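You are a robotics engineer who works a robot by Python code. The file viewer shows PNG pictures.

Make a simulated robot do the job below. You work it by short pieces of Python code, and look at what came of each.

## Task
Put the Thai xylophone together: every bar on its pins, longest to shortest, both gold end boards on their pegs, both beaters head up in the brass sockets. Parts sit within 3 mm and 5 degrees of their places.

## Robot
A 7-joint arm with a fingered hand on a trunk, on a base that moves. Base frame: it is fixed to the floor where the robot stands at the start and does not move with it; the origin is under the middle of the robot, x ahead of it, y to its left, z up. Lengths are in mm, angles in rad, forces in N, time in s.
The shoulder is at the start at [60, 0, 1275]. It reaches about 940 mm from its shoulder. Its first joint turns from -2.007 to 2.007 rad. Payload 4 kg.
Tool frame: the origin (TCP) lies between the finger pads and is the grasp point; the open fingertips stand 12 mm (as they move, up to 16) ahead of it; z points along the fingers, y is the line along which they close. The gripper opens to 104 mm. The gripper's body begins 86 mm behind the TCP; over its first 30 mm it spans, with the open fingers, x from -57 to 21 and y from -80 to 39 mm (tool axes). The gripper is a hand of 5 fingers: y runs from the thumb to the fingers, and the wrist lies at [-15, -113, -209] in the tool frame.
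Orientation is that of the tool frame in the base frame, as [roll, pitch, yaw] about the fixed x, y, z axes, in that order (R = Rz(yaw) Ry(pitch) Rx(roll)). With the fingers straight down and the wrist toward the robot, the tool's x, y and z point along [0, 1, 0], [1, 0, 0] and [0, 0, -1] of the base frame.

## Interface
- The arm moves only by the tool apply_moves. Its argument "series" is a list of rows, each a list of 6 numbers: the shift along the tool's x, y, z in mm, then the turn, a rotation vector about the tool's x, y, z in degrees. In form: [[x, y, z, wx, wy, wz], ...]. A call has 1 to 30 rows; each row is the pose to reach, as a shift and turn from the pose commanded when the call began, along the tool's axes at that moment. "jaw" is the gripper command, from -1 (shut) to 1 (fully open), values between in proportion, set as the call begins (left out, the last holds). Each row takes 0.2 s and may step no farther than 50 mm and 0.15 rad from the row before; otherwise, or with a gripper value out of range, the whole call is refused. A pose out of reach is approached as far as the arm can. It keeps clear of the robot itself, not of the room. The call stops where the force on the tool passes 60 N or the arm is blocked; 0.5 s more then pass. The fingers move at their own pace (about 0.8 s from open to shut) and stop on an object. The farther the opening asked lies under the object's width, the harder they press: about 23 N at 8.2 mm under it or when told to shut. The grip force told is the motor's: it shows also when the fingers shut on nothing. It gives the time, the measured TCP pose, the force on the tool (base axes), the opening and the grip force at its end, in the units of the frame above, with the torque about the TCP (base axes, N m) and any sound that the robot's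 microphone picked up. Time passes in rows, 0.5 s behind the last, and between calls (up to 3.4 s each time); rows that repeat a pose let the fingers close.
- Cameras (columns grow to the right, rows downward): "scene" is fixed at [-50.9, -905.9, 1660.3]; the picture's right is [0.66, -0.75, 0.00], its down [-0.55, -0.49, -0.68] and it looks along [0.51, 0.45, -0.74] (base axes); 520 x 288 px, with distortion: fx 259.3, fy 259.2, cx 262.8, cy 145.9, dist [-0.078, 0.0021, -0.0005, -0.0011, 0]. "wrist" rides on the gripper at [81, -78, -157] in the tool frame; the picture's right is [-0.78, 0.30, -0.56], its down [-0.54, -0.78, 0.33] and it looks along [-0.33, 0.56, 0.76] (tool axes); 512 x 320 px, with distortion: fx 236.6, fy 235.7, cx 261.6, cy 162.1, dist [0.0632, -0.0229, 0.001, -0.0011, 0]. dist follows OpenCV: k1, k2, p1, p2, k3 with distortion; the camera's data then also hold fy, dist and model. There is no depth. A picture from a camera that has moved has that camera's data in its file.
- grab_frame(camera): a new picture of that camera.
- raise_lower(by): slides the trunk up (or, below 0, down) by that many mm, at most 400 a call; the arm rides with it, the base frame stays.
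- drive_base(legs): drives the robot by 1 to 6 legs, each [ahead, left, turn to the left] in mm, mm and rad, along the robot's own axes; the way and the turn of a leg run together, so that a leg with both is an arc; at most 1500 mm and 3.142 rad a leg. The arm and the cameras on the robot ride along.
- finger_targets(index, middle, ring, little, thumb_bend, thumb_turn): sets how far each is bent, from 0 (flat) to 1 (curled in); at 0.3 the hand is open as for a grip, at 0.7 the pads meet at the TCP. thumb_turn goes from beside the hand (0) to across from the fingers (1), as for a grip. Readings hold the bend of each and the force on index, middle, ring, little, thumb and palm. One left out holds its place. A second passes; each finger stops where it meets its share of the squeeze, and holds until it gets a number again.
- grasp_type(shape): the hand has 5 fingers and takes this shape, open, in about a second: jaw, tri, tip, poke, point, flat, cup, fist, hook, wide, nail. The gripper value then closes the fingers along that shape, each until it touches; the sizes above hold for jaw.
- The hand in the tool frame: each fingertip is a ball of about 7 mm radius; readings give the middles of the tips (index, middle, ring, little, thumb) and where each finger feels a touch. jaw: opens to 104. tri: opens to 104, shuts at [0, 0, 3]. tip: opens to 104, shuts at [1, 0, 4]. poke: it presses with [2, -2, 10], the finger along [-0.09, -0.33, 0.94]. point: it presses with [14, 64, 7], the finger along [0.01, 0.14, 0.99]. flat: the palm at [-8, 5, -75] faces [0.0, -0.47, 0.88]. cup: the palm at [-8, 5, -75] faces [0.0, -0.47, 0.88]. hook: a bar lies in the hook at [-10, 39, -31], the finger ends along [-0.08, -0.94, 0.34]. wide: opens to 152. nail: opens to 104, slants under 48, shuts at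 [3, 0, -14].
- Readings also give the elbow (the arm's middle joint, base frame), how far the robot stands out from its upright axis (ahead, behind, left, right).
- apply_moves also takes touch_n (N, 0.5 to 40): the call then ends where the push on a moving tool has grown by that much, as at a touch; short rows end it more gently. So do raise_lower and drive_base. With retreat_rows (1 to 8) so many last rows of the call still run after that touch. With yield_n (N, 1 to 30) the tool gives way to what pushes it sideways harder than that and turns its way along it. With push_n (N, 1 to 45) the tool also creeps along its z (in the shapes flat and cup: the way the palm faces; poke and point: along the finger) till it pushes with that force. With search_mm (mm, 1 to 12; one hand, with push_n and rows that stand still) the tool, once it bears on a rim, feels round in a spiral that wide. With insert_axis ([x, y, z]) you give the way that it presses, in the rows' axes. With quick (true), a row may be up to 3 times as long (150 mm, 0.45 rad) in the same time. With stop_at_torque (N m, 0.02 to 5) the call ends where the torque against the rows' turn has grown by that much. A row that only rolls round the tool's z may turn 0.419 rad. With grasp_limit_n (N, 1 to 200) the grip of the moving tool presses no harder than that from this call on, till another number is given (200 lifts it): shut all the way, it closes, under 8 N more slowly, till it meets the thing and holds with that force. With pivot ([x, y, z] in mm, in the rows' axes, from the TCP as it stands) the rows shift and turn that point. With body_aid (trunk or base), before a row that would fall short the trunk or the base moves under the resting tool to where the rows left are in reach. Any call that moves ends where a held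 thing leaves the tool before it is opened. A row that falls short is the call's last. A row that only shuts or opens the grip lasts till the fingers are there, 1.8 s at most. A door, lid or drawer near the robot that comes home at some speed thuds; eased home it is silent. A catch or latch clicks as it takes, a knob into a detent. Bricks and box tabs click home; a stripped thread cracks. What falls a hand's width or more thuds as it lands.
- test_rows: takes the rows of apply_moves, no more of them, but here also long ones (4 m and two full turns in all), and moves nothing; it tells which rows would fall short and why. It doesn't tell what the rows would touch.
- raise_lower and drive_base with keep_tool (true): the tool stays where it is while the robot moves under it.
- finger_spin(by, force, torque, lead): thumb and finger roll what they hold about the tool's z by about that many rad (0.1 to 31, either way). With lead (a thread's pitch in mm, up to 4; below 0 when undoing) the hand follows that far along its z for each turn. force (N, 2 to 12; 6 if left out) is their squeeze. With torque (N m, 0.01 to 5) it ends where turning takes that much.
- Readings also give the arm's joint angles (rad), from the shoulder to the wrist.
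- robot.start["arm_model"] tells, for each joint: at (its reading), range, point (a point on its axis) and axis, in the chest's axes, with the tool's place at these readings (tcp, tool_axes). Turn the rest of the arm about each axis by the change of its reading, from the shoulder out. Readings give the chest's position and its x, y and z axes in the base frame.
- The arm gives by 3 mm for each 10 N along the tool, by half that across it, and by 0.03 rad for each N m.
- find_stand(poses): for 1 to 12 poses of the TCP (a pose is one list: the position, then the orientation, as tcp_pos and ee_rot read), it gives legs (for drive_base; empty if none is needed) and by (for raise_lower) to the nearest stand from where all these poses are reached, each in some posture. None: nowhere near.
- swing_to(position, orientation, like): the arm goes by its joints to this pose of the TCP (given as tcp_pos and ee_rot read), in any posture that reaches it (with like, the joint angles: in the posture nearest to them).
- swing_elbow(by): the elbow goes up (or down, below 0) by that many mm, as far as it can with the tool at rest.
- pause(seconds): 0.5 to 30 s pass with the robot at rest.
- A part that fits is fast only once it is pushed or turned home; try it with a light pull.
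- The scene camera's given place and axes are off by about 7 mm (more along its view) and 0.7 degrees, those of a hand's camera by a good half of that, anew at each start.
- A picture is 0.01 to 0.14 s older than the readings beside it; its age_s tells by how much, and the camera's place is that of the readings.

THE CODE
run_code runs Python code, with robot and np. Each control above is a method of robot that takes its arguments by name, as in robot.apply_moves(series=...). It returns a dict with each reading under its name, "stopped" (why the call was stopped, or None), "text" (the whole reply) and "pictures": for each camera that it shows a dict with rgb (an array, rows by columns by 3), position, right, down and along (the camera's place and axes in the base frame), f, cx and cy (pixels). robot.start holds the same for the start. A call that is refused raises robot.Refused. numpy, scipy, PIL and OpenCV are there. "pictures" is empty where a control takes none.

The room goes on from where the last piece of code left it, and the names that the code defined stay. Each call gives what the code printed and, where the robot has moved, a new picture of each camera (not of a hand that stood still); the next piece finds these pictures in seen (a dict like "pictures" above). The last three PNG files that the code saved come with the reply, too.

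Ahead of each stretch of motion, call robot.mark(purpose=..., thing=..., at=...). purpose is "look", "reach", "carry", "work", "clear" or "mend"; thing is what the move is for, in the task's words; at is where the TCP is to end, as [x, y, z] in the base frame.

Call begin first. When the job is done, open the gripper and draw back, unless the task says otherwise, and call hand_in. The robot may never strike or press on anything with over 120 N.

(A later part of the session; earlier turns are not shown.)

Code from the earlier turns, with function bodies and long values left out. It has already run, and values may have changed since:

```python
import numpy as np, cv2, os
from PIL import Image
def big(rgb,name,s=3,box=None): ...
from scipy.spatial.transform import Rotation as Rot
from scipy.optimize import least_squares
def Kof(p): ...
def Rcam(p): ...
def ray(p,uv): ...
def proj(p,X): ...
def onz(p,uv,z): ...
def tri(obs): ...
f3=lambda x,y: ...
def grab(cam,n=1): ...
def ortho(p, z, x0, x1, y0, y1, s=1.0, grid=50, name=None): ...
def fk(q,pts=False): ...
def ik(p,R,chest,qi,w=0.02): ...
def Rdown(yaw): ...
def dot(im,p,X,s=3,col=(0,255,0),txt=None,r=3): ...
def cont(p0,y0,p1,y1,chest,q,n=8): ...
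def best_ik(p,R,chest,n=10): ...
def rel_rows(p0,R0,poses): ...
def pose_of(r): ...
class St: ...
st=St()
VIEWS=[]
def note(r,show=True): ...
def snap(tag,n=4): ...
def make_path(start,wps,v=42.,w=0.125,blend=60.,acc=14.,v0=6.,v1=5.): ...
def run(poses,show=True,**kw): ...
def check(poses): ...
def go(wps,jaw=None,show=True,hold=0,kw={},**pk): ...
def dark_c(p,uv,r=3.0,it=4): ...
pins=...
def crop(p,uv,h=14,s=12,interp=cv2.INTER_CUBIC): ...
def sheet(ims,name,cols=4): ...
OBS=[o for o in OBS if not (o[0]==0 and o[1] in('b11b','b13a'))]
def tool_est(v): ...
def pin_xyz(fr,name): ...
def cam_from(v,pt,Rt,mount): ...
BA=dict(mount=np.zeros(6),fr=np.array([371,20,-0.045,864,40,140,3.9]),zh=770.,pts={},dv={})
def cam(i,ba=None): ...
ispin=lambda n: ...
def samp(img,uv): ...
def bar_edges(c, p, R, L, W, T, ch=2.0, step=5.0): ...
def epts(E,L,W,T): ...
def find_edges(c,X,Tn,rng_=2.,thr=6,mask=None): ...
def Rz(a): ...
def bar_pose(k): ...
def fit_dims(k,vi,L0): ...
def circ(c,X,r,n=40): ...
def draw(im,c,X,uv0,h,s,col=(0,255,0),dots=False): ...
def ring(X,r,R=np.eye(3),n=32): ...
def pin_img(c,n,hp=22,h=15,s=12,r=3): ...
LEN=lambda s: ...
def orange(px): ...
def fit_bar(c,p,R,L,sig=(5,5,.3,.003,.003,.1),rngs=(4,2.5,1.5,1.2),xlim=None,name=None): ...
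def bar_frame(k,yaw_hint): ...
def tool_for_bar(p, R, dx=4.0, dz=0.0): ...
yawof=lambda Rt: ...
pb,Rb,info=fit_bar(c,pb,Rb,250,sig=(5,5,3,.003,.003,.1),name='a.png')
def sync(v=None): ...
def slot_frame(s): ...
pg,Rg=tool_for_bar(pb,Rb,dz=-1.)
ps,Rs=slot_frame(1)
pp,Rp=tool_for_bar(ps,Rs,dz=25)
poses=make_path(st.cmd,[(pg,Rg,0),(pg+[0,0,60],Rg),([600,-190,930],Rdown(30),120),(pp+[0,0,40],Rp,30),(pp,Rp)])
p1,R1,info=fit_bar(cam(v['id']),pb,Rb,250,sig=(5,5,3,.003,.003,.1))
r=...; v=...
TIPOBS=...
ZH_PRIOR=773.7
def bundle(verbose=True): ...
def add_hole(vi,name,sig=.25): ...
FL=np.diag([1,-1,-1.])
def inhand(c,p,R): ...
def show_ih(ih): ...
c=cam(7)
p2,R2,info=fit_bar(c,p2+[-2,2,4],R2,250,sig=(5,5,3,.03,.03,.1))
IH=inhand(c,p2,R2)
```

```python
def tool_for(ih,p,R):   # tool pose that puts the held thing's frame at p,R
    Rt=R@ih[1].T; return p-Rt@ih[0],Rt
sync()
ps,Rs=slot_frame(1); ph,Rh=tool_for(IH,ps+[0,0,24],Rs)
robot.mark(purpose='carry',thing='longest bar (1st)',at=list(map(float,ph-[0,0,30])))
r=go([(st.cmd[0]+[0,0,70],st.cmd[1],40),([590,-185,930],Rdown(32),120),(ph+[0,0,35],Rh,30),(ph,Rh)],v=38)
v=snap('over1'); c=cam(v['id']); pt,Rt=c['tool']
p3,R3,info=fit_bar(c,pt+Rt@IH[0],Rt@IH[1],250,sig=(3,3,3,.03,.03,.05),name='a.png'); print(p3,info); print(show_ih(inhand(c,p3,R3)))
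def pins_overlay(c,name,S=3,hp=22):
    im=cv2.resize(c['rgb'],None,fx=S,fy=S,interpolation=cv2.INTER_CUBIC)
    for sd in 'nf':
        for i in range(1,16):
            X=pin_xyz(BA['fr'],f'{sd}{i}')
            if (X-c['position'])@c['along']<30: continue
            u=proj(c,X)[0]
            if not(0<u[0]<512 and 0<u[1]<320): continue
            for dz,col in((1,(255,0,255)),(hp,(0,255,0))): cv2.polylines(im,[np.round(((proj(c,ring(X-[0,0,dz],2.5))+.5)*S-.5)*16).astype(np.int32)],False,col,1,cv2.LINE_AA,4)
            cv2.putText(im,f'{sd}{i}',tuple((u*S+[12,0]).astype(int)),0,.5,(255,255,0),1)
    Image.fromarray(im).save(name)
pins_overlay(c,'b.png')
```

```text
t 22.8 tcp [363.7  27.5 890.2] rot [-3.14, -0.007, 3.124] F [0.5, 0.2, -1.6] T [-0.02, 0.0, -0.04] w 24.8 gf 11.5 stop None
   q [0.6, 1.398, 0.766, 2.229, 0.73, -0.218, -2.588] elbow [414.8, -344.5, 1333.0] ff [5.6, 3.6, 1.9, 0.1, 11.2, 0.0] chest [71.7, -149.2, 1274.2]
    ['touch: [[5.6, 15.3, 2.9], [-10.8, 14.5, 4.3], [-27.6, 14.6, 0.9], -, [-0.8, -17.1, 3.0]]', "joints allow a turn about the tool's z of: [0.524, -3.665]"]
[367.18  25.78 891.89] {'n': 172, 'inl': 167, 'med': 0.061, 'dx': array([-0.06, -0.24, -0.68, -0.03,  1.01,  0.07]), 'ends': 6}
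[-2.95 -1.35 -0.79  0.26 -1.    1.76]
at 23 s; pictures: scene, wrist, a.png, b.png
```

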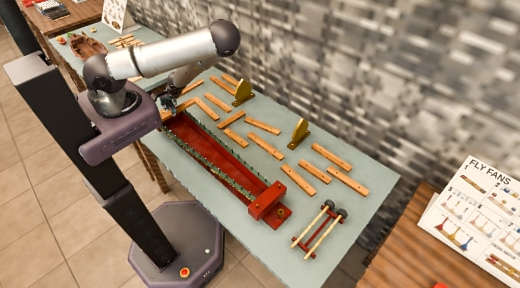

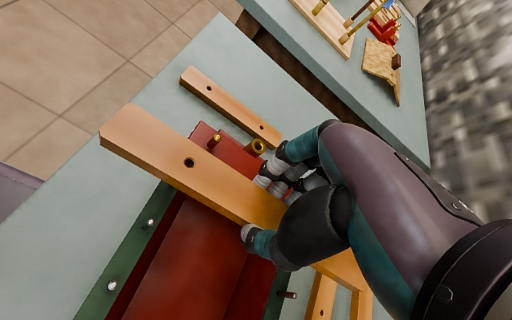

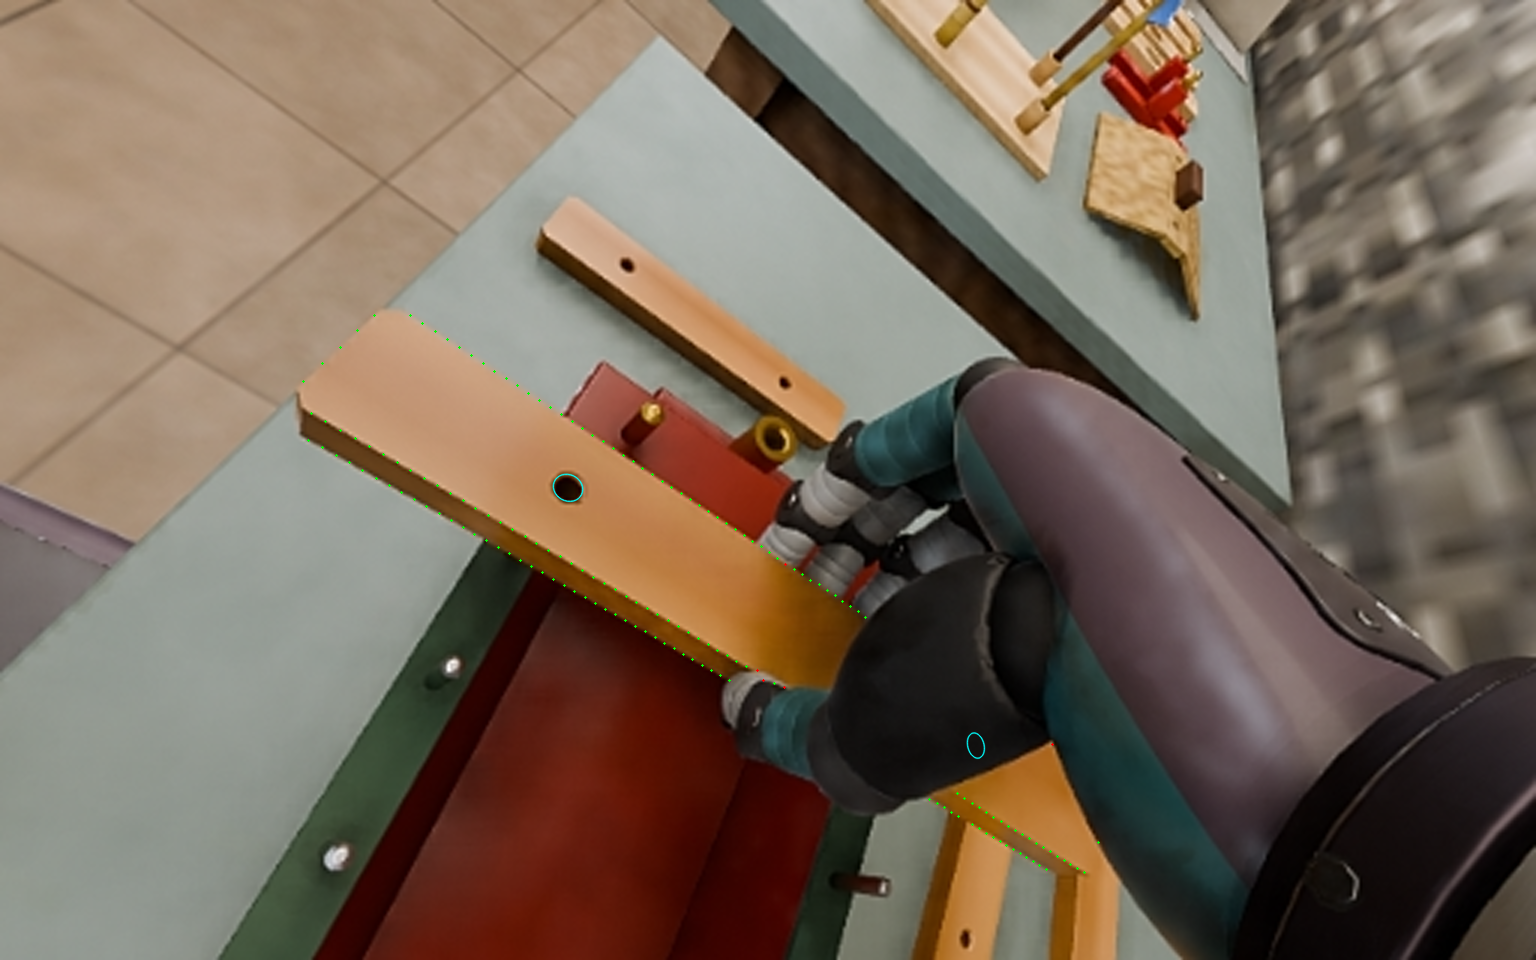

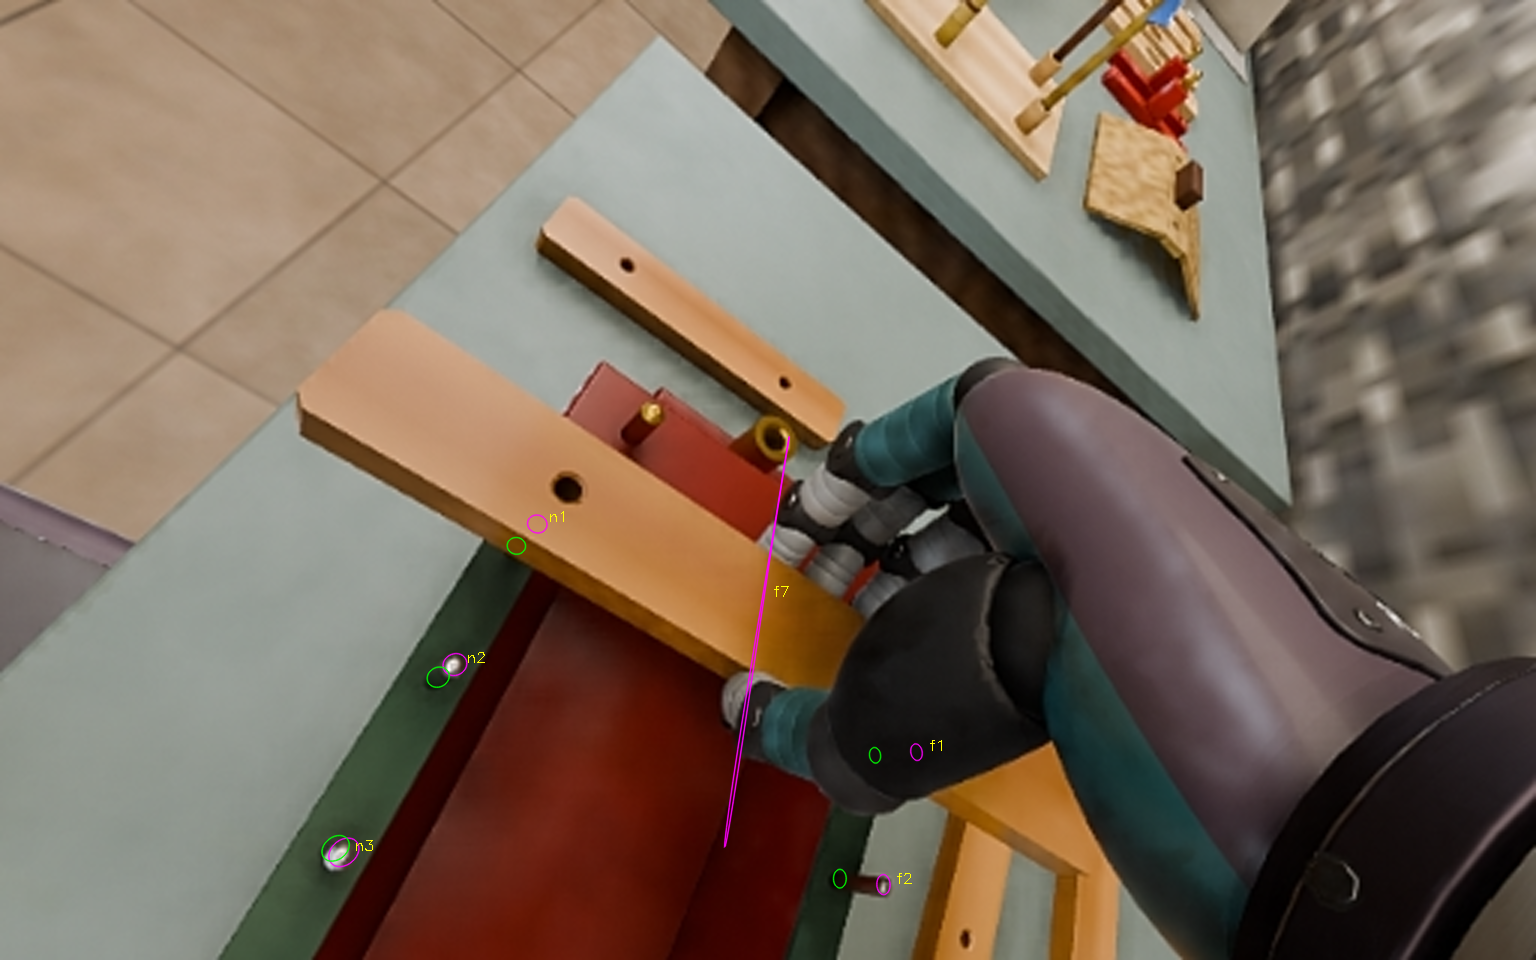

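```python
def bright_c(c,uv,r):
    img=c['rgb'].astype(np.float32).min(2); uv=np.array(uv,float)
    for it in range(3):
        n=int(2*r+7); pa=cv2.getRectSubPix(img,(n,n),tuple(map(float,uv))); yy,xx=np.mgrid[:n,:n]-(n-1)/2; d=np.hypot(xx,yy)
        bg=np.percentile(pa[(d>r)&(d<r+2)],85); mx=pa[d<=r].max()
        if mx<bg+25: return None
        w=np.clip(pa-(bg+.35*(mx-bg)),0,None)*(d<=r); uv=uv+[(w*xx).sum()/w.sum(),(w*yy).sum()/w.sum()]
    return uv
def add_pins(vi,names,sig=.45,show=True):
    c=cam(vi); out={}
    for n in names:
        X=pin_xyz(BA['fr'],n); cc=(X-c['position'])@Rcam(c)
        if cc[2]<30 or (cc[0]**2+cc[1]**2)/cc[2]**2>2: continue
        u=proj(c,X)[0]
        if not(5<u[0]<506 and 5<u[1]<314): continue
        m=bright_c(c,u,237*2.5/cc[2]+2)
        if m is None or np.linalg.norm(m-u)>4.5: out[n]=None; continue
        OBS[:]=[o for o in OBS if not(o[0]==vi and o[1]==n)]; OBS.append((vi,n,m,sig)); out[n]=m-u
    if show: print(vi,out)
    return out
for i,d in pins.items(): add_pins(i,list(d),show=False)
add_pins(8,['n2','n3','f2'])
BA['pts']['b15a']=onz(cam(8),f3(627,264),BA['zh'])[0]
print(add_hole(8,'b15a'),add_hole(8,'b15b'),add_hole(8,'b5b'))
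OBS+= [(3,'SL',f3(89,380),.4),(4,'SL',f3(550,918),.4),(8,'SL',f3(774,438),.4)]
bundle(); print(BA['pts']['SL'],bar_pose(15)[2])
c=cam(8); pt,Rt=c['tool']
p3,R3,info=fit_bar(c,p3,R3,250,sig=(3,3,3,.03,.03,.05)); IH=inhand(c,p3,R3); print(show_ih(IH),info)
ps,Rs=slot_frame(1); print('bar off',p3-ps,np.degrees(Rot.from_matrix(R3@Rs.T).as_rotvec()))
sheet([pin_img(c,n) for n in('n2','n3','f2')]+[pin_img(cam(3),'n2'),pin_img(cam(3),'f2'),pin_img(cam(2),'f2')],'a.png',3)
```

```text
8 {'n2': array([-1.4 ,  0.63]), 'n3': array([-2.83,  1.64]), 'f2': array([-0.5 ,  1.26])}
[-0.05  0.27] [-0.83  0.19] [-1.    0.77]
mount [ 1.73 -1.11 -3.12  0.25  3.88  0.02] sd [0.47 0.47 0.53 1.06 0.88 0.89]
frame [367.54  24.13  -2.32 868.36  39.99 139.94   3.92] sd [0.48 0.43 0.05 0.46 0.02 0.09 0.01] zh 773.54 0.31
 view 3 s2 n 21 rms 0.2 worst f4 0.69 [-0.34  0.18 -0.35  0.1   0.97  0.49]
 view 4 s3 n 9 rms 0.14 worst f1 0.55 [ 0.26 -0.15  0.06  0.11 -0.2   0.11]
 view 5 hov1 n 1 rms 0.08 worst b7a 0.08 [ 0.38 -0.01  0.15  0.04 -0.05 -0.09]
 view 6 down1 n 1 rms 0.09 worst b7a 0.09 [-0.43  0.26 -0.21 -0.06 -0.01  0.1 ]
 view 8 over1 n 7 rms 0.26 worst n2 0.57 [ 0.21  0.26  0.09  0.24 -0.52 -0.09]
[372.47 138.65 815.4 ] 100.28188505910454
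[-3.64 -1.15 -0.91  0.31 -1.    1.77] {'n': 172, 'inl': 167, 'med': 0.064, 'dx': array([-0.89, -0.5 ,  0.19,  0.03,  0.03, -0.02]), 'ends': 6}
bar off [ 0.55  2.11 23.73] [-0.35 -0.63 -0.42]
at 23 s; pictures: a.png
```

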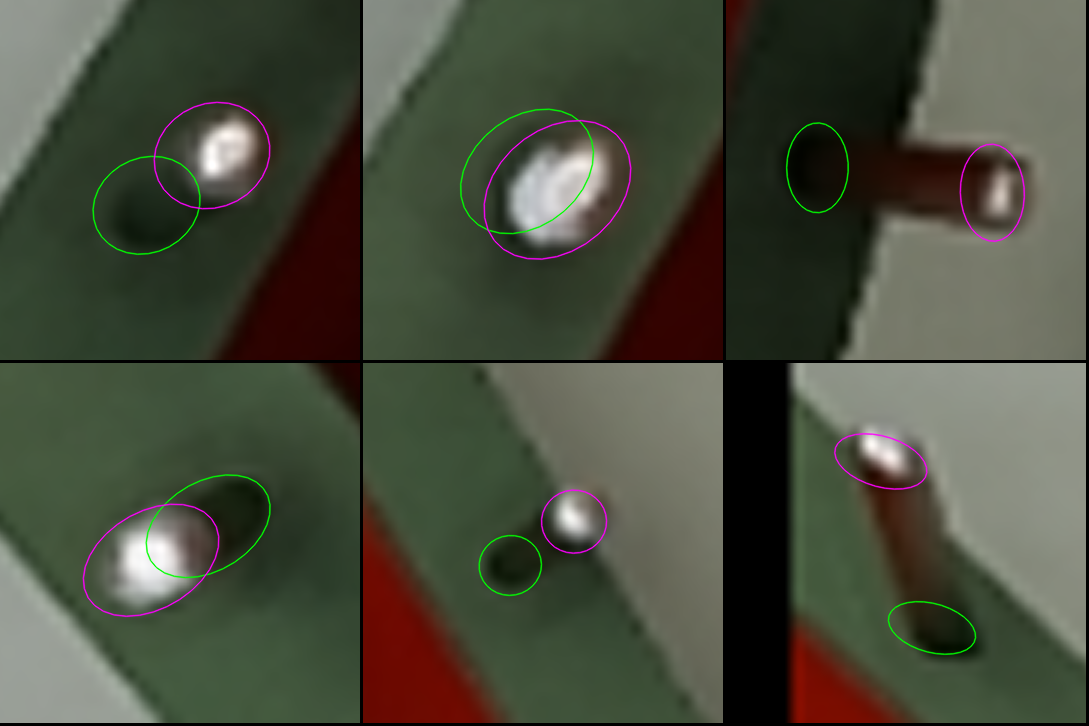

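```python
sync()
pa,Ra=tool_for(IH,ps+[0,0,19],Rs)
robot.mark(purpose='carry',thing='longest bar (1st)',at=list(map(float,pa-[0,0,27])))
r=run([(pa-[0,0,d],Ra) for d in(0,3,7,11,15,19,23,26,28,29.5)],touch_n=3.5)
v=snap('in1'); c=cam(v['id']); pt,Rt=c['tool']
p4,R4,info=fit_bar(c,pt+Rt@IH[0],Rt@IH[1],250,sig=(3,3,3,.03,.03,.05),name='a.png'); print(info); print(show_ih(inhand(c,p4,R4)))
print('bar off',p4-ps,np.degrees(Rot.from_matrix(R4@Rs.T).as_rotvec()))
```

```text
t 25.1 tcp [364.7  25.9 858.7] rot [3.132, -0.019, 3.136] F [-1.2, -0.9, 0.1] T [-0.01, 0.0, 0.01] w 25.2 gf 12.3 stop None
   q [0.581, 1.477, 0.703, 2.154, 0.62, -0.182, -2.546] elbow [419.6, -344.1, 1307.1] ff [5.4, 3.5, 1.6, 0.0, 10.9, 0.0] chest [71.9, -149.4, 1273.4]
    ['touch: [[6.2, 14.9, 3.6], [-10.8, 14.2, 4.6], [-28.0, 13.5, 0.3], -, [-1.0, -16.9, 2.7]]', "joints allow a turn about the tool's z of: [0.524, -4.189]"]
{'n': 173, 'inl': 165, 'med': 0.05, 'dx': array([-0.02,  0.14,  0.36, -0.09, -0.4 , -0.59]), 'ends': 6}
[-3.65 -1.28 -1.27  0.21 -0.6   2.36]
bar off [ 1.17  0.52 -8.34] [ 0.4   0.49 -0.33]
at 25 s; pictures: scene, wrist, a.png
```

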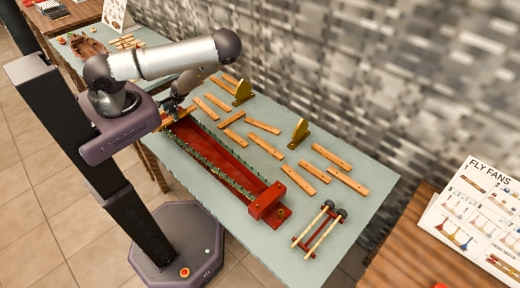

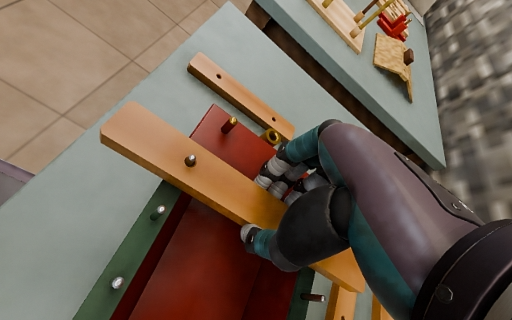

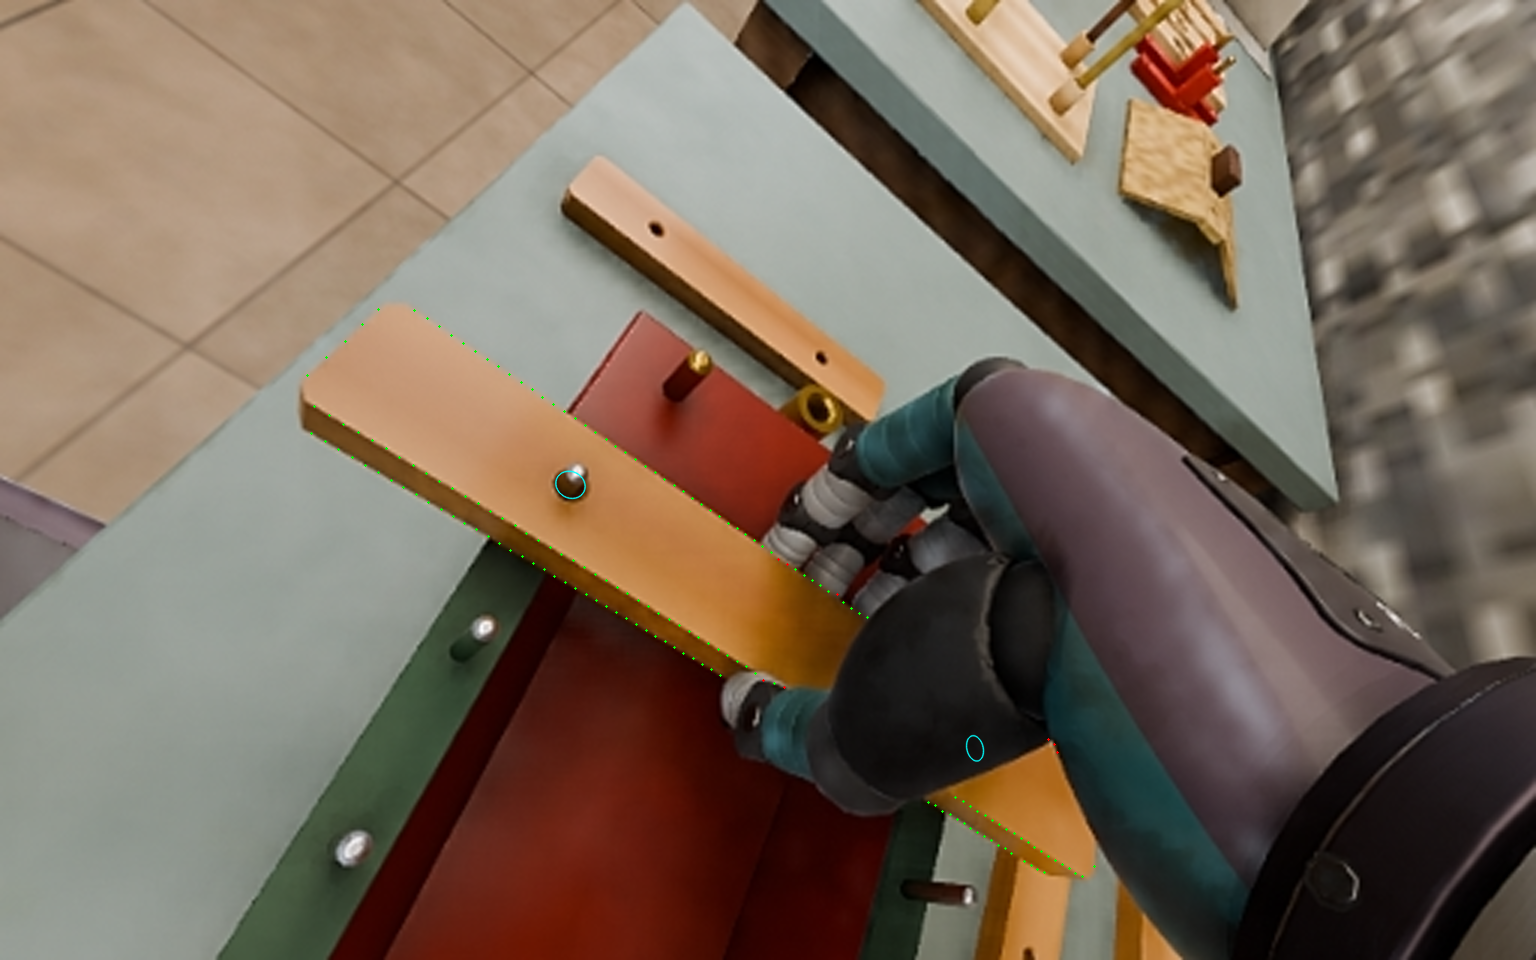

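```python
JO=-0.04; JC=-0.6; ZG=773.8
def seated(s,name=None,v=None,dz=-8.5):
    v=v or VIEWS[-1]; c=cam(v['id']); ps,Rs=slot_frame(s)
    p,R,info=fit_bar(c,ps+[0,0,dz],Rs,LEN(s),sig=(3,3,5,.03,.03,.05),name=name)
    print('slot',s,'off',p-ps,np.degrees(Rot.from_matrix(R@Rs.T).as_rotvec()),info['inl'],info['n']); return p,R
robot.mark(purpose='clear',thing='longest bar (1st)',at=list(map(float,st.cmd[0]+[0,0,40])))
r=run([st.cmd],jaw=JO); v=snap('rel1'); seated(1,'a.png')
pb,Rb=bar_frame(2,0); pg,Rg=tool_for_bar(pb,Rb); pg[2]=ZG; print(pg,yawof(Rg))
robot.mark(purpose='reach',thing='2nd bar',at=list(map(float,pg)))
sync()
r=go([(st.cmd[0]+[0,0,55],st.cmd[1],30),([600,110,915],Rdown(35),110),(pg+[0,0,80],Rg,45),(pg+[0,0,30],Rg)])
v=snap('hov2'); c=cam(v['id'])
pb,Rb,info=fit_bar(c,pb,Rb,LEN(2),sig=(5,5,3,.003,.003,.1),name='b.png'); print(pb,info)
```

```text
t 27.1 tcp [364.6  25.8 858.7] rot [3.131, -0.019, 3.136] F [-0.2, 0.4, 0.6] T [-0.04, -0.03, 0.0] w 49.9 gf 0.1 stop None
   q [0.586, 1.48, 0.702, 2.154, 0.614, -0.183, -2.548] elbow [419.1, -344.2, 1305.4] ff [0.0, 0.0, 0.0, 0.0, 0.0, 0.0] chest [72.1, -149.4, 1273.4]
    ['mean force: [-0.65, 0.24, 0.12]', "joints allow a turn about the tool's z of: [0.524, -4.189]"]
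slot 1 off [ 0.98 -0.15 -9.2 ] [ 0.23 -0.39 -0.37] 176 178
[786.72 156.57 773.8 ] -5.313944197513915
t 31.9 tcp [787.1 156.6 804.7] rot [-3.14, 0.004, 1.474] F [-0.9, -0.2, -0.5] T [0.06, 0.03, -0.01] w 50.1 gf 0.1 stop None
   q [-0.22, 1.888, 1.241, 0.567, 0.97, -0.831, -1.822] elbow [455.7, -77.6, 1164.2] ff [0.0, 0.1, 0.0, 0.1, 0.0, 0.0] chest [72.3, -148.0, 1275.3]
    ["joints allow a turn about the tool's z of: [0.349, -0.524]"]
[787.32 152.94 774.11] {'n': 170, 'inl': 164, 'med': 0.058, 'dx': array([ 0.43, -0.94,  0.57, -0.01,  0.34, -0.52]), 'ends': 10}
at 32 s; pictures: scene, wrist, a.png, b.png
```

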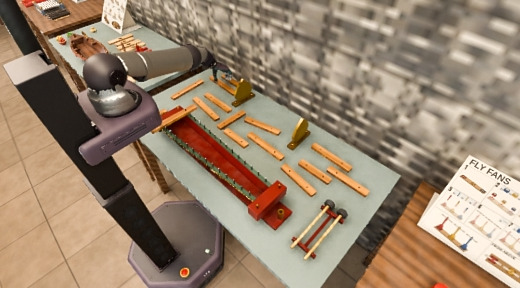

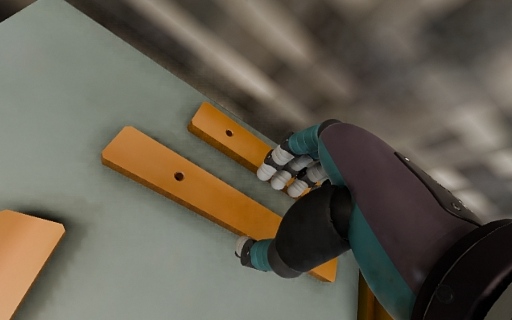

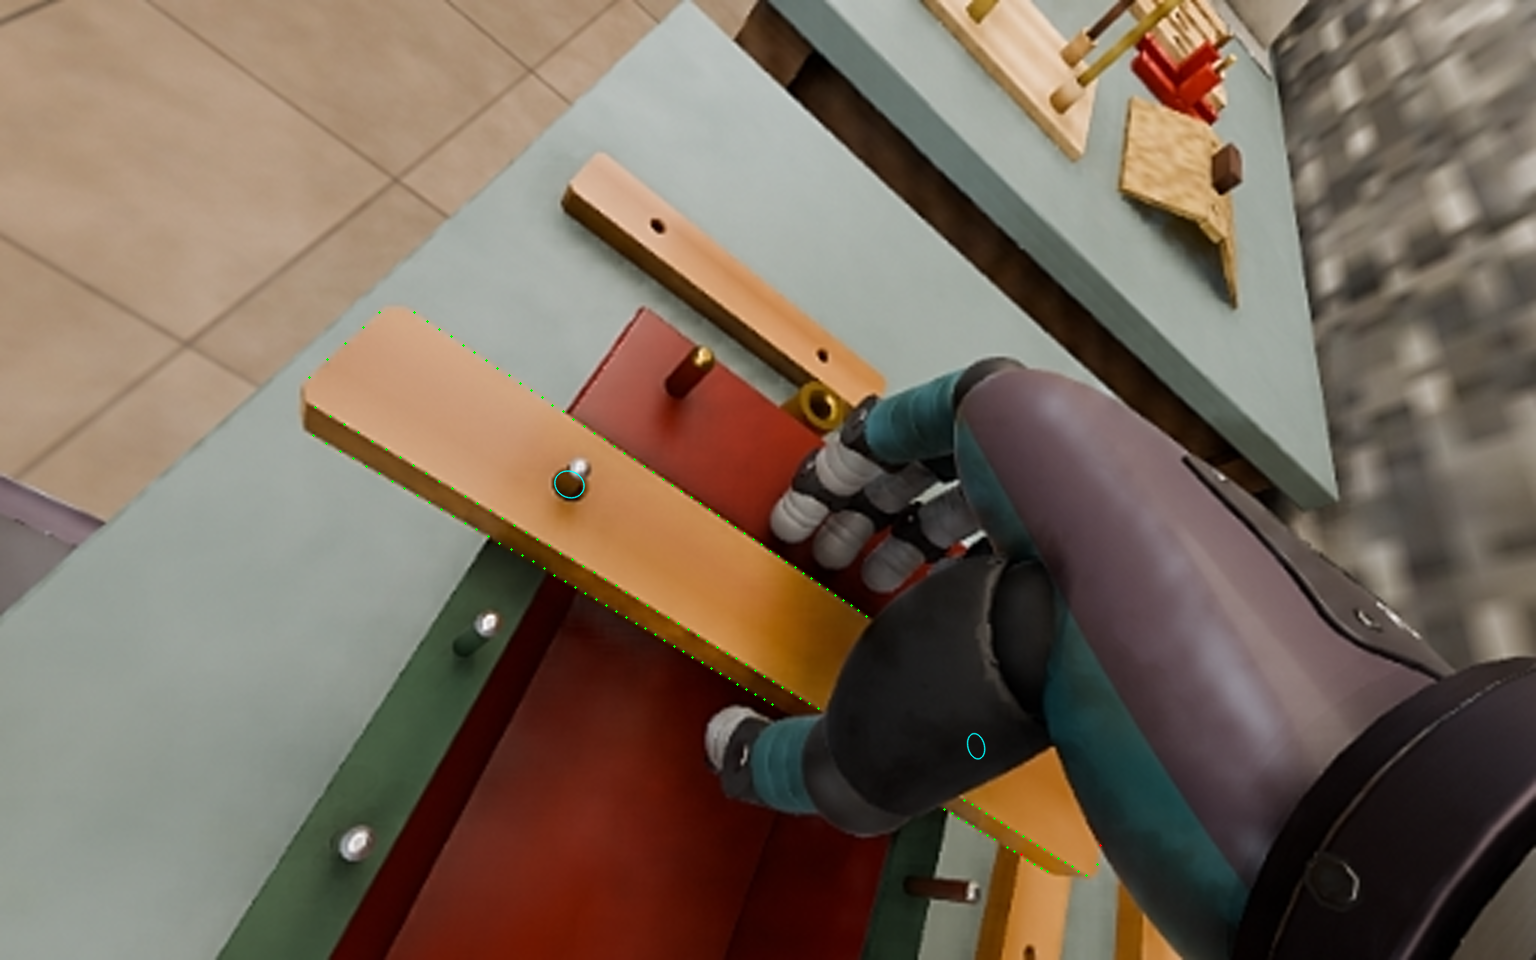

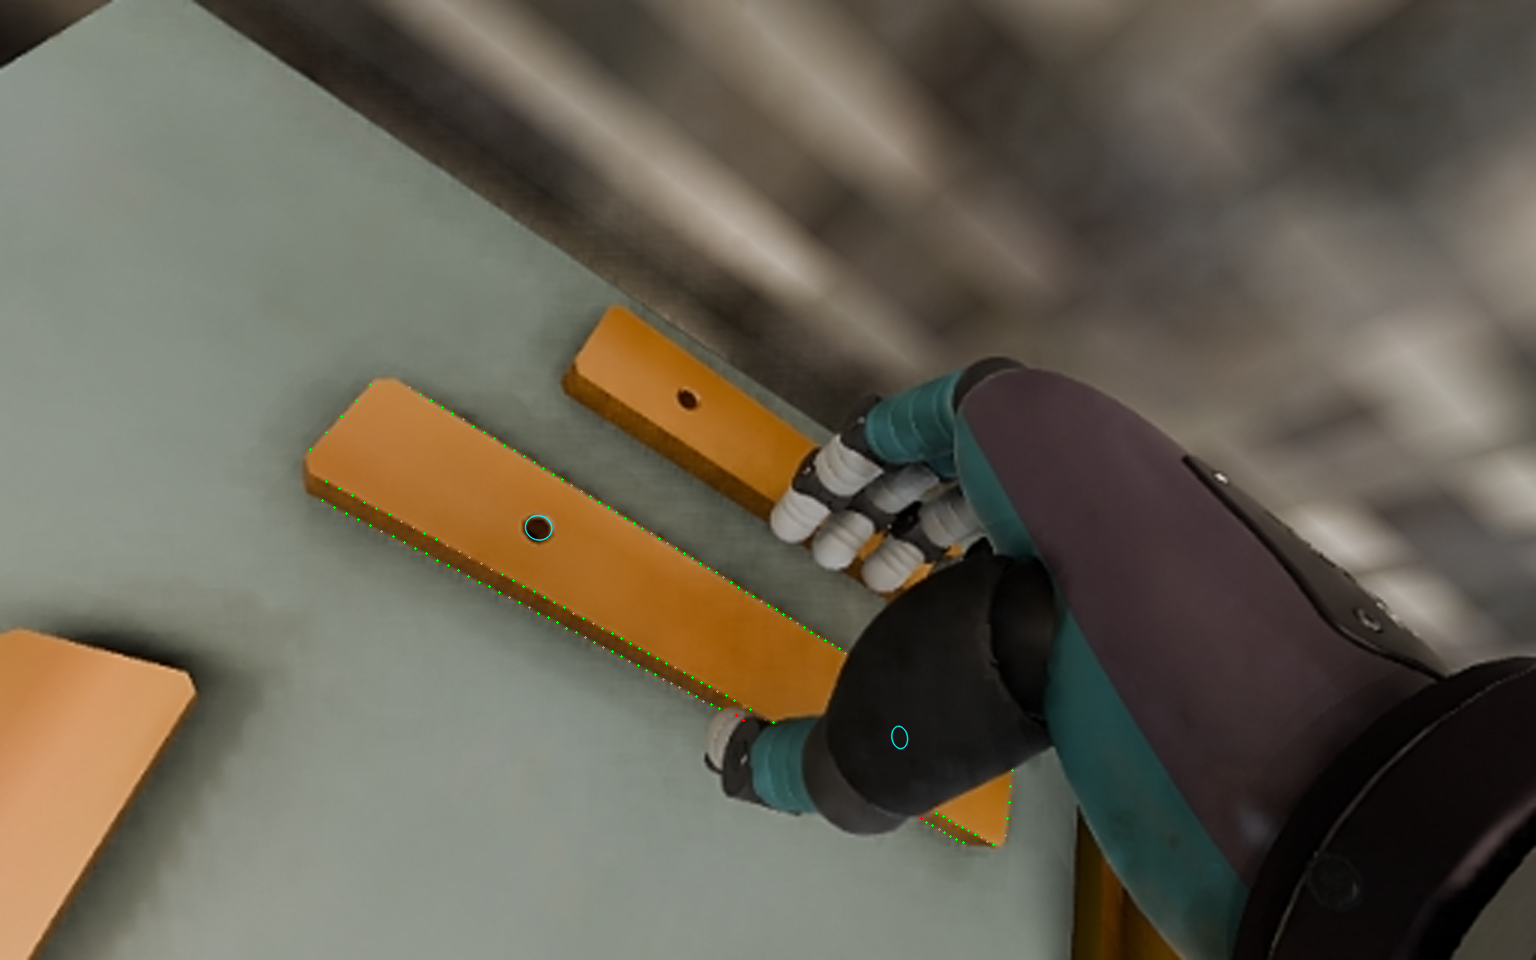

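```python
IH0=(np.array([-4,-1.3,0.2]),Rot.from_rotvec(np.radians([0,0,1.0])).as_matrix()@FL)
ORD=lambda s:{1:'1st',2:'2nd',3:'3rd'}.get(s,f'{s}th')+' bar'
def flat(p,R): return np.array([p[0],p[1],774.]),Rz(np.arctan2(R[1,0],R[0,0]))
def grasp_pose(p,R): return tool_for(IH0,*flat(p,R))
def grip(s,pb,Rb,gp=None):
    global IH
    sync(); pg,Rg=gp or grasp_pose(pb,Rb)
    r=go([(pg,Rg)],show=False); print('down',r['tcp_pos'],r['wrist_force'],r['finger forces'])
    assert not r['stopped'] and max(r['finger forces'])<1.5
    r=run([st.cmd],show=False,jaw=JC); print('grip',r['grip_width'],r['finger forces'],r['wrist_force'],r['joint angles'])
    v=snap(f'grip{s}'); c=cam(v['id'])
    p,R,info=fit_bar(c,pb,Rb,LEN(s),sig=(5,5,3,.03,.03,.1),rngs=(6,4,2.5,1.5,1.2)); IH=inhand(c,p,R); print('in hand',show_ih(IH),info['inl'],info['n'],info['ends'])
    assert 22<r['grip_width']<34 and info['inl']>.8*info['n']
def view_fit(vi):
    ob=[o for o in OBS if o[0]==vi]; X=np.array([pin_xyz(BA['fr'],o[1]) if ispin(o[1]) else BA['pts'][o[1]] for o in ob]); m=np.array([o[2] for o in ob]); sg=np.array([o[3] for o in ob])
    def f(d):
        BA['dv'][vi]=d; return np.r_[((proj(cam(vi),X)-m)/sg[:,None]).ravel(),d/[.7,.7,.7,.0012,.0012,.0012]]
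    s=least_squares(f,np.zeros(6),loss='soft_l1',x_scale=[1,1,1,.002,.002,.002]); BA['dv'][vi]=s.x; print('view corr',s.x*[1,1,1,1e3,1e3,1e3],'res',(s.fun[:-6].reshape(-1,2)*sg[:,None]).ravel())
def measure_over(s,name='a.png'):
    global IH
    v=snap(f'over{s}'); vi=v['id']
    add_pins(vi,[f'n{s-1}',f'n{s+1}',f'n{s+2}',f'f{s+1}'][(s==1):] if s<14 else [f'n{s-1}',f'n{s-2}']+([f'n{s+1}',f'f{s+1}'] if s==14 else [])); view_fit(vi)
    c=cam(vi); pt,Rt=c['tool']
    p,R,info=fit_bar(c,pt+Rt@IH[0],Rt@IH[1],LEN(s),sig=(3,3,3,.03,.03,.05),name=name); IH=inhand(c,p,R); print('in hand',show_ih(IH),info['inl'],info['n'],info['ends'])
    ps,Rs=slot_frame(s); print('bar off',p-ps,np.degrees(Rot.from_matrix(R@Rs.T).as_rotvec()))
    return info
def carry(s,via,lift=70,**k):
    sync(); ps,Rs=slot_frame(s); ph,Rh=tool_for(IH,ps+[0,0,24],Rs)
    robot.mark(purpose='carry',thing=ORD(s),at=list(map(float,ph-[0,0,20])))
    r=go([(st.cmd[0]+[0,0,lift],st.cmd[1],40)]+via+[(ph+[0,0,30],Rh,28),(ph,Rh)],v=40,**k)
    assert not r['stopped']
grip(2,pb,Rb)
carry(2,[([600,110,925],Rdown(25),110)])
measure_over(2)
```

```text
down [787.6, 157.1, 773.5] [0.2, -0.1, -1.1] [0.1, 0.0, 0.0, 0.1, 0.0, 0.0]
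grip 27.4 [11.4, 5.4, 2.8, 0.0, 19.8, 0.0] [-0.7, 0.0, -0.5] [-0.281, 1.95, 1.246, 0.429, 0.99, -0.75, -1.864]
in hand [-2.52  0.69 -0.53  0.69 -0.47  4.95] 162 173 9
t 38.7 tcp [364.8 -20.5 890.1] rot [3.127, -0.011, -3.085] F [0.4, -1.0, -0.9] T [-0.02, 0.01, 0.03] w 26.6 gf 17.4 stop None
   q [0.634, 1.286, 0.625, 2.213, 0.536, 0.003, -2.499] elbow [399.8, -351.6, 1375.0] ff [7.4, 4.4, 2.2, 0.1, 14.4, 0.0] chest [70.9, -150.0, 1277.3]
    ['touch: [[5.8, 17.2, 4.9], [-10.1, 16.1, 4.0], [-27.1, 15.8, 0.2], -, [-1.0, -16.1, 3.0]]', "joints allow a turn about the tool's z of: [0.873, -3.84]"]
13 {'n1': array([0.08, 0.06]), 'n3': array([0.23, 0.41]), 'n4': array([0.07, 0.53]), 'f3': array([-0.29,  0.25])}
view corr [-0.17  0.15  0.12 -0.08 -0.14 -0.06] res [-0.05  0.21 -0.18 -0.07 -0.   -0.14  0.29  0.01]
in hand [  4.07   2.96   7.59 -17.25  -9.88   6.11] 59 83 6
bar off [-5.42 -1.79 14.21] [18.05 -9.07 -0.86]
at 39 s; pictures: scene, wrist, a.png
```

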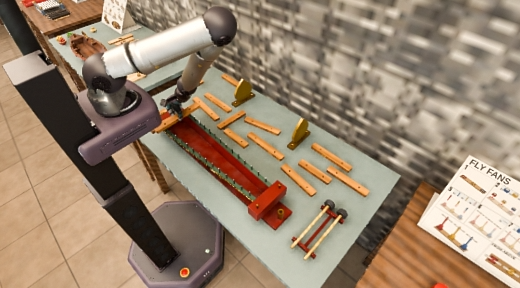

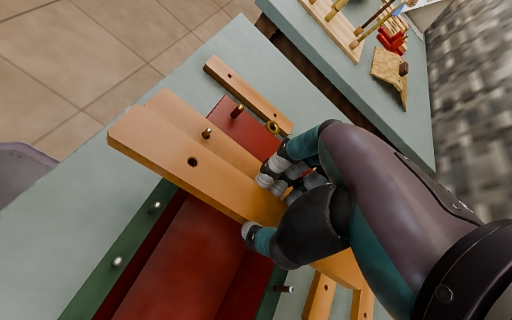

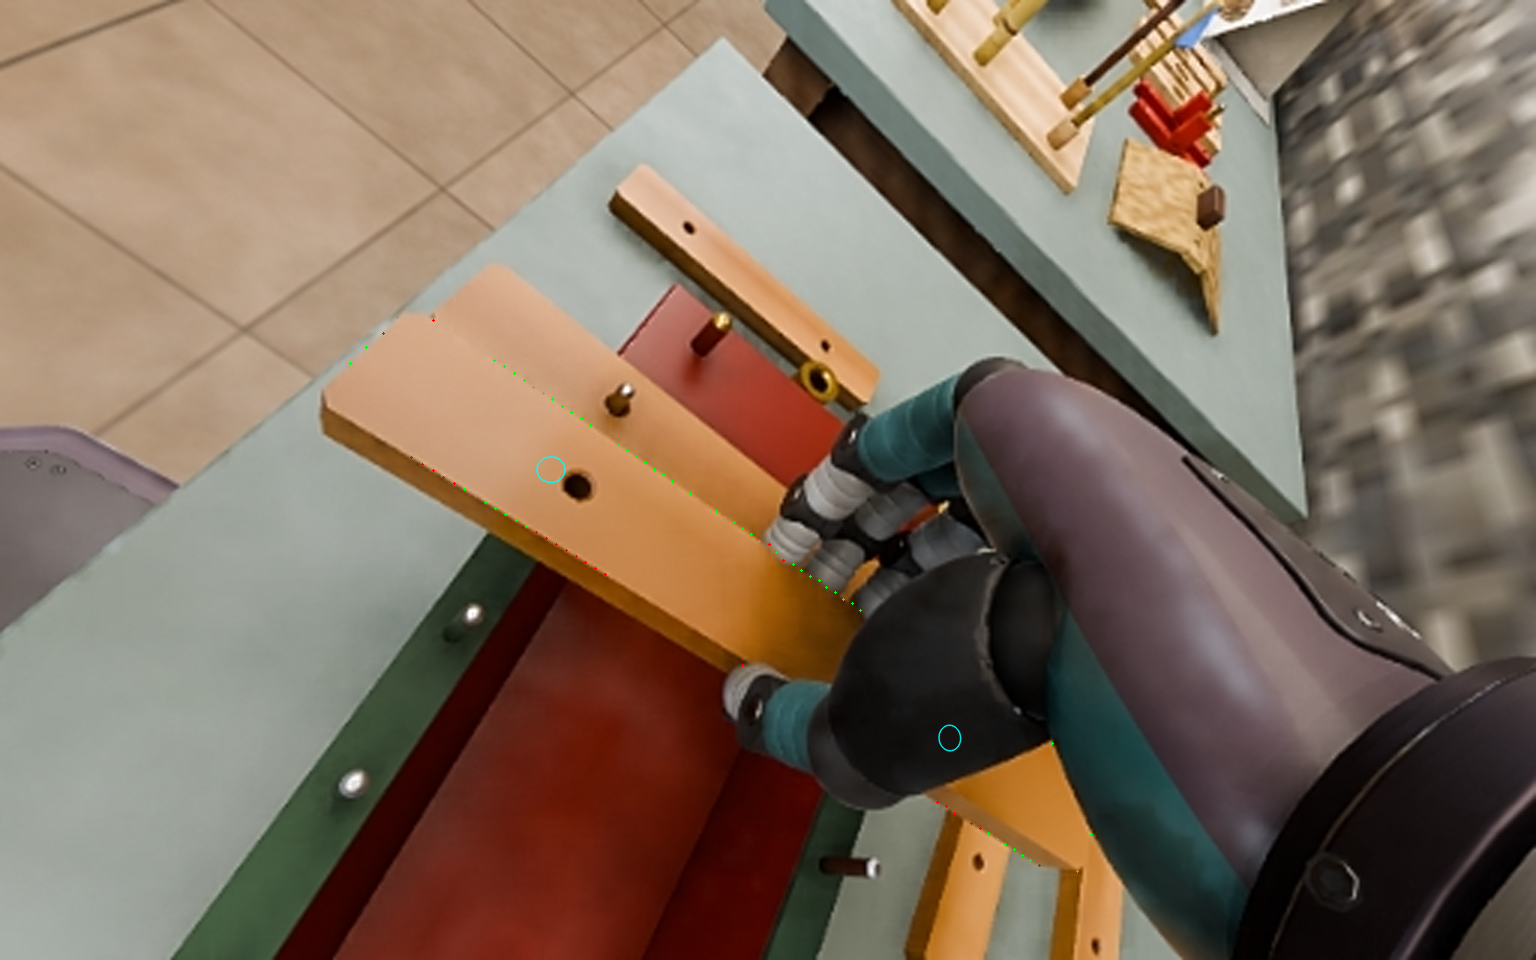

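```python
def fit_multi(c,p,R,L,name=None,yaws=(-4,-2,0,2,4),pitches=(0,),sig=(3,3,2,.03,.03,.05)):
    best=None
    for a in yaws:
        for b in pitches:
            R0_=R@Rot.from_rotvec(np.radians([0,b,a])).as_matrix()
            pp,RR,info=fit_bar(c,p,R0_,L,sig=(3,3,1,.01,.02,.05),rngs=(3,2,1.5))
            hx=pp+RR[:,0]*.28*L; u=proj(c,hx)[0]; m=dark_c(c,u,7.5); he=99 if m is None else np.linalg.norm(m-u)
            sc=info['inl']-(0 if he<2.5 else 60)
            if best is None or sc>best[0]: best=(sc,pp,RR,he)
    pp,RR,info=fit_bar(c,best[1],best[2],L,sig=sig,rngs=(1.5,1.2,1.2),name=name); info['hole']=round(best[3],2)
    return pp,RR,info
c=cam(13); pt,Rt=c['tool']
IHs=(np.array([-3,-.5,-.3]),Rot.from_rotvec(np.radians([0,0,2])).as_matrix()@FL)
p,R,info=fit_multi(c,pt+Rt@IHs[0],Rt@IHs[1],LEN(2),'a.png'); IH=inhand(c,p,R); print(show_ih(IH),info)
ps,Rs=slot_frame(2); print('bar off',p-ps,np.degrees(Rot.from_matrix(R@Rs.T).as_rotvec()))
```

```text
[-3.66  0.52  0.2   0.23 -0.56  2.35] {'n': 160, 'inl': 150, 'med': 0.073, 'dx': array([-0.02,  0.02,  0.04,  0.04, -0.01,  0.01]), 'ends': 6, 'hole': np.float64(0.61)}
bar off [ 2.52 -3.9  21.47] [0.54 0.1  3.12]
at 39 s; pictures: a.png
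```

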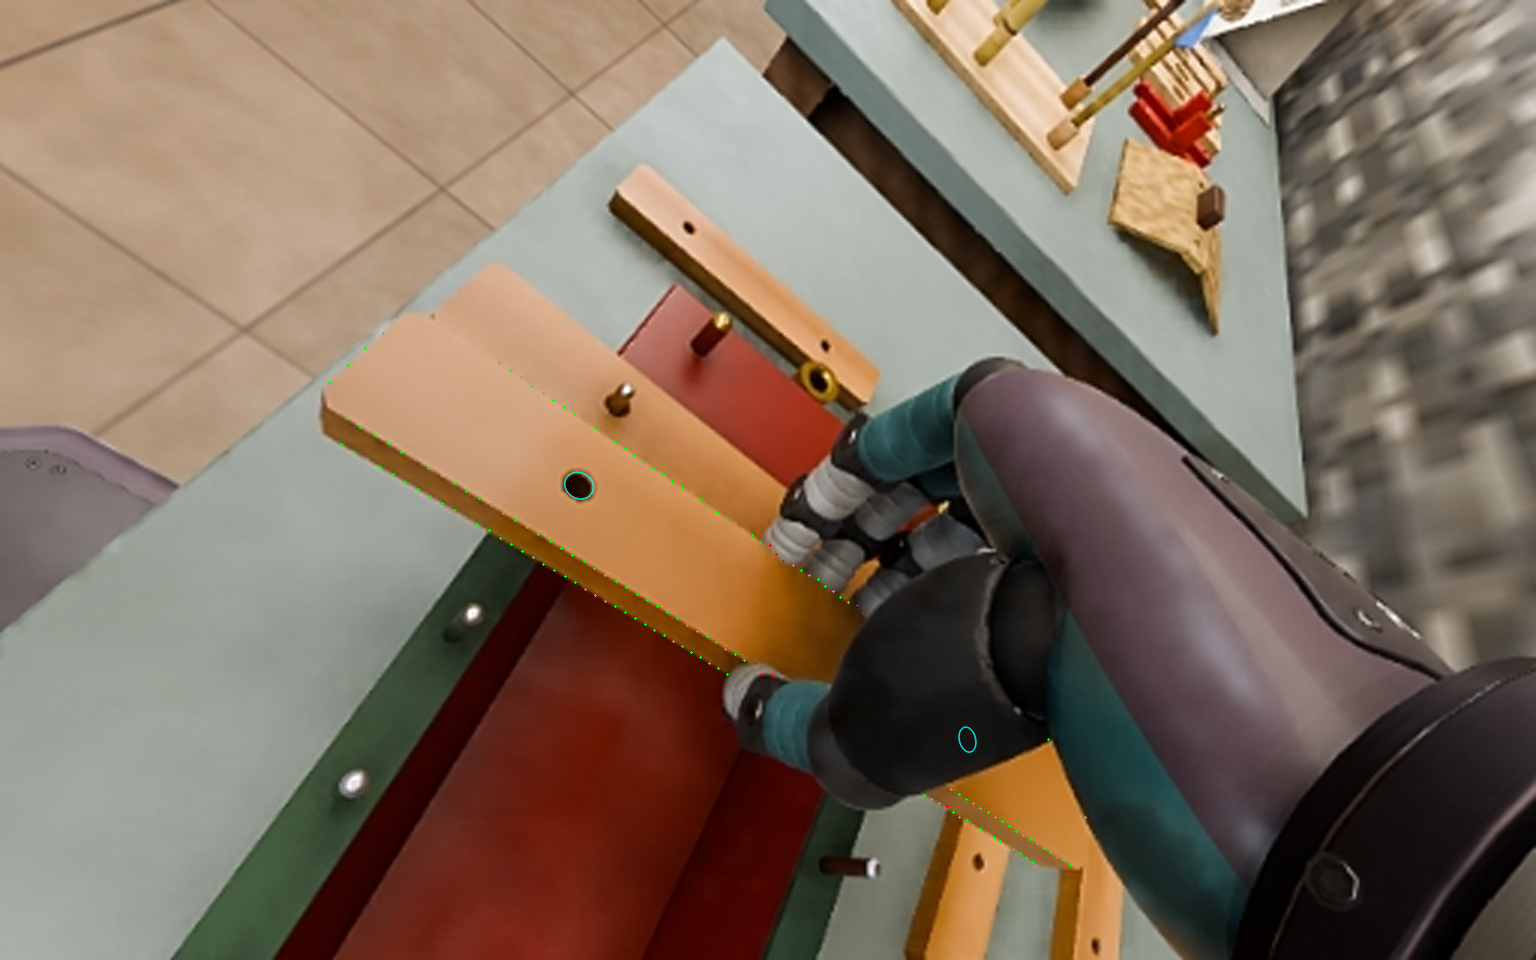

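```python
def measure_over(s,name='a.png',multi=True):
    global IH
    v=snap(f'over{s}'); vi=v['id']
    add_pins(vi,[f'n{s-1}',f'n{s+1}',f'n{s+2}',f'f{s+1}'][(s==1):] if s<14 else [f'n{s-1}',f'n{s-2}']+([f'n{s+1}',f'f{s+1}'] if s==14 else []),show=False); view_fit(vi)
    c=cam(vi); pt,Rt=c['tool']
    p,R,info=fit_multi(c,pt+Rt@IH[0],Rt@IH[1],LEN(s),name,yaws=(-3,-1.5,0,1.5,3) if multi else (0,)); IH=inhand(c,p,R); print('in hand',show_ih(IH),info['inl'],info['n'],info['ends'],info['hole'])
    ps,Rs=slot_frame(s); off=np.r_[p-ps,np.degrees(Rot.from_matrix(R@Rs.T).as_rotvec())]; print('bar off',off)
    info['off']=off; info['ok']=info['inl']>.8*info['n'] and info['hole']<2
    return info
sync(); pa,Ra=tool_for(IH,ps+[0,0,20],Rs)
r=run([(pa+[0,0,.7],Ra),(pa,Ra)])
info=measure_over(2)
```

```text
t 40.0 tcp [361.3 -14.7 888.1] rot [3.135, -0.01, -3.141] F [0.1, 0.6, -0.8] T [0.04, 0.01, 0.01] w 26.6 gf 17.8 stop None
   q [0.667, 1.33, 0.66, 2.236, 0.536, -0.084, -2.485] elbow [395.7, -361.5, 1358.9] ff [7.6, 4.3, 2.1, 0.1, 14.3, 0.0] chest [70.9, -150.0, 1277.3]
    ['touch: [[6.0, 16.2, 3.2], [-10.3, 16.4, 4.4], [-26.4, 15.3, 0.0], -, [-1.0, -15.8, 2.9]]', "joints allow a turn about the tool's z of: [0.698, -3.84]"]
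view corr [ 0.46  0.18  0.08 -0.14 -0.18  0.62] res [-0.36  0.34  0.42 -0.09 -0.19  0.19  0.37 -0.73]
in hand [-3.52  0.58  0.34  0.2  -0.7   2.41] 152 161 6 0.49
bar off [-0.03  1.2  19.4   0.19 -0.21 -0.01]
at 40 s; pictures: scene, wrist, a.png
```

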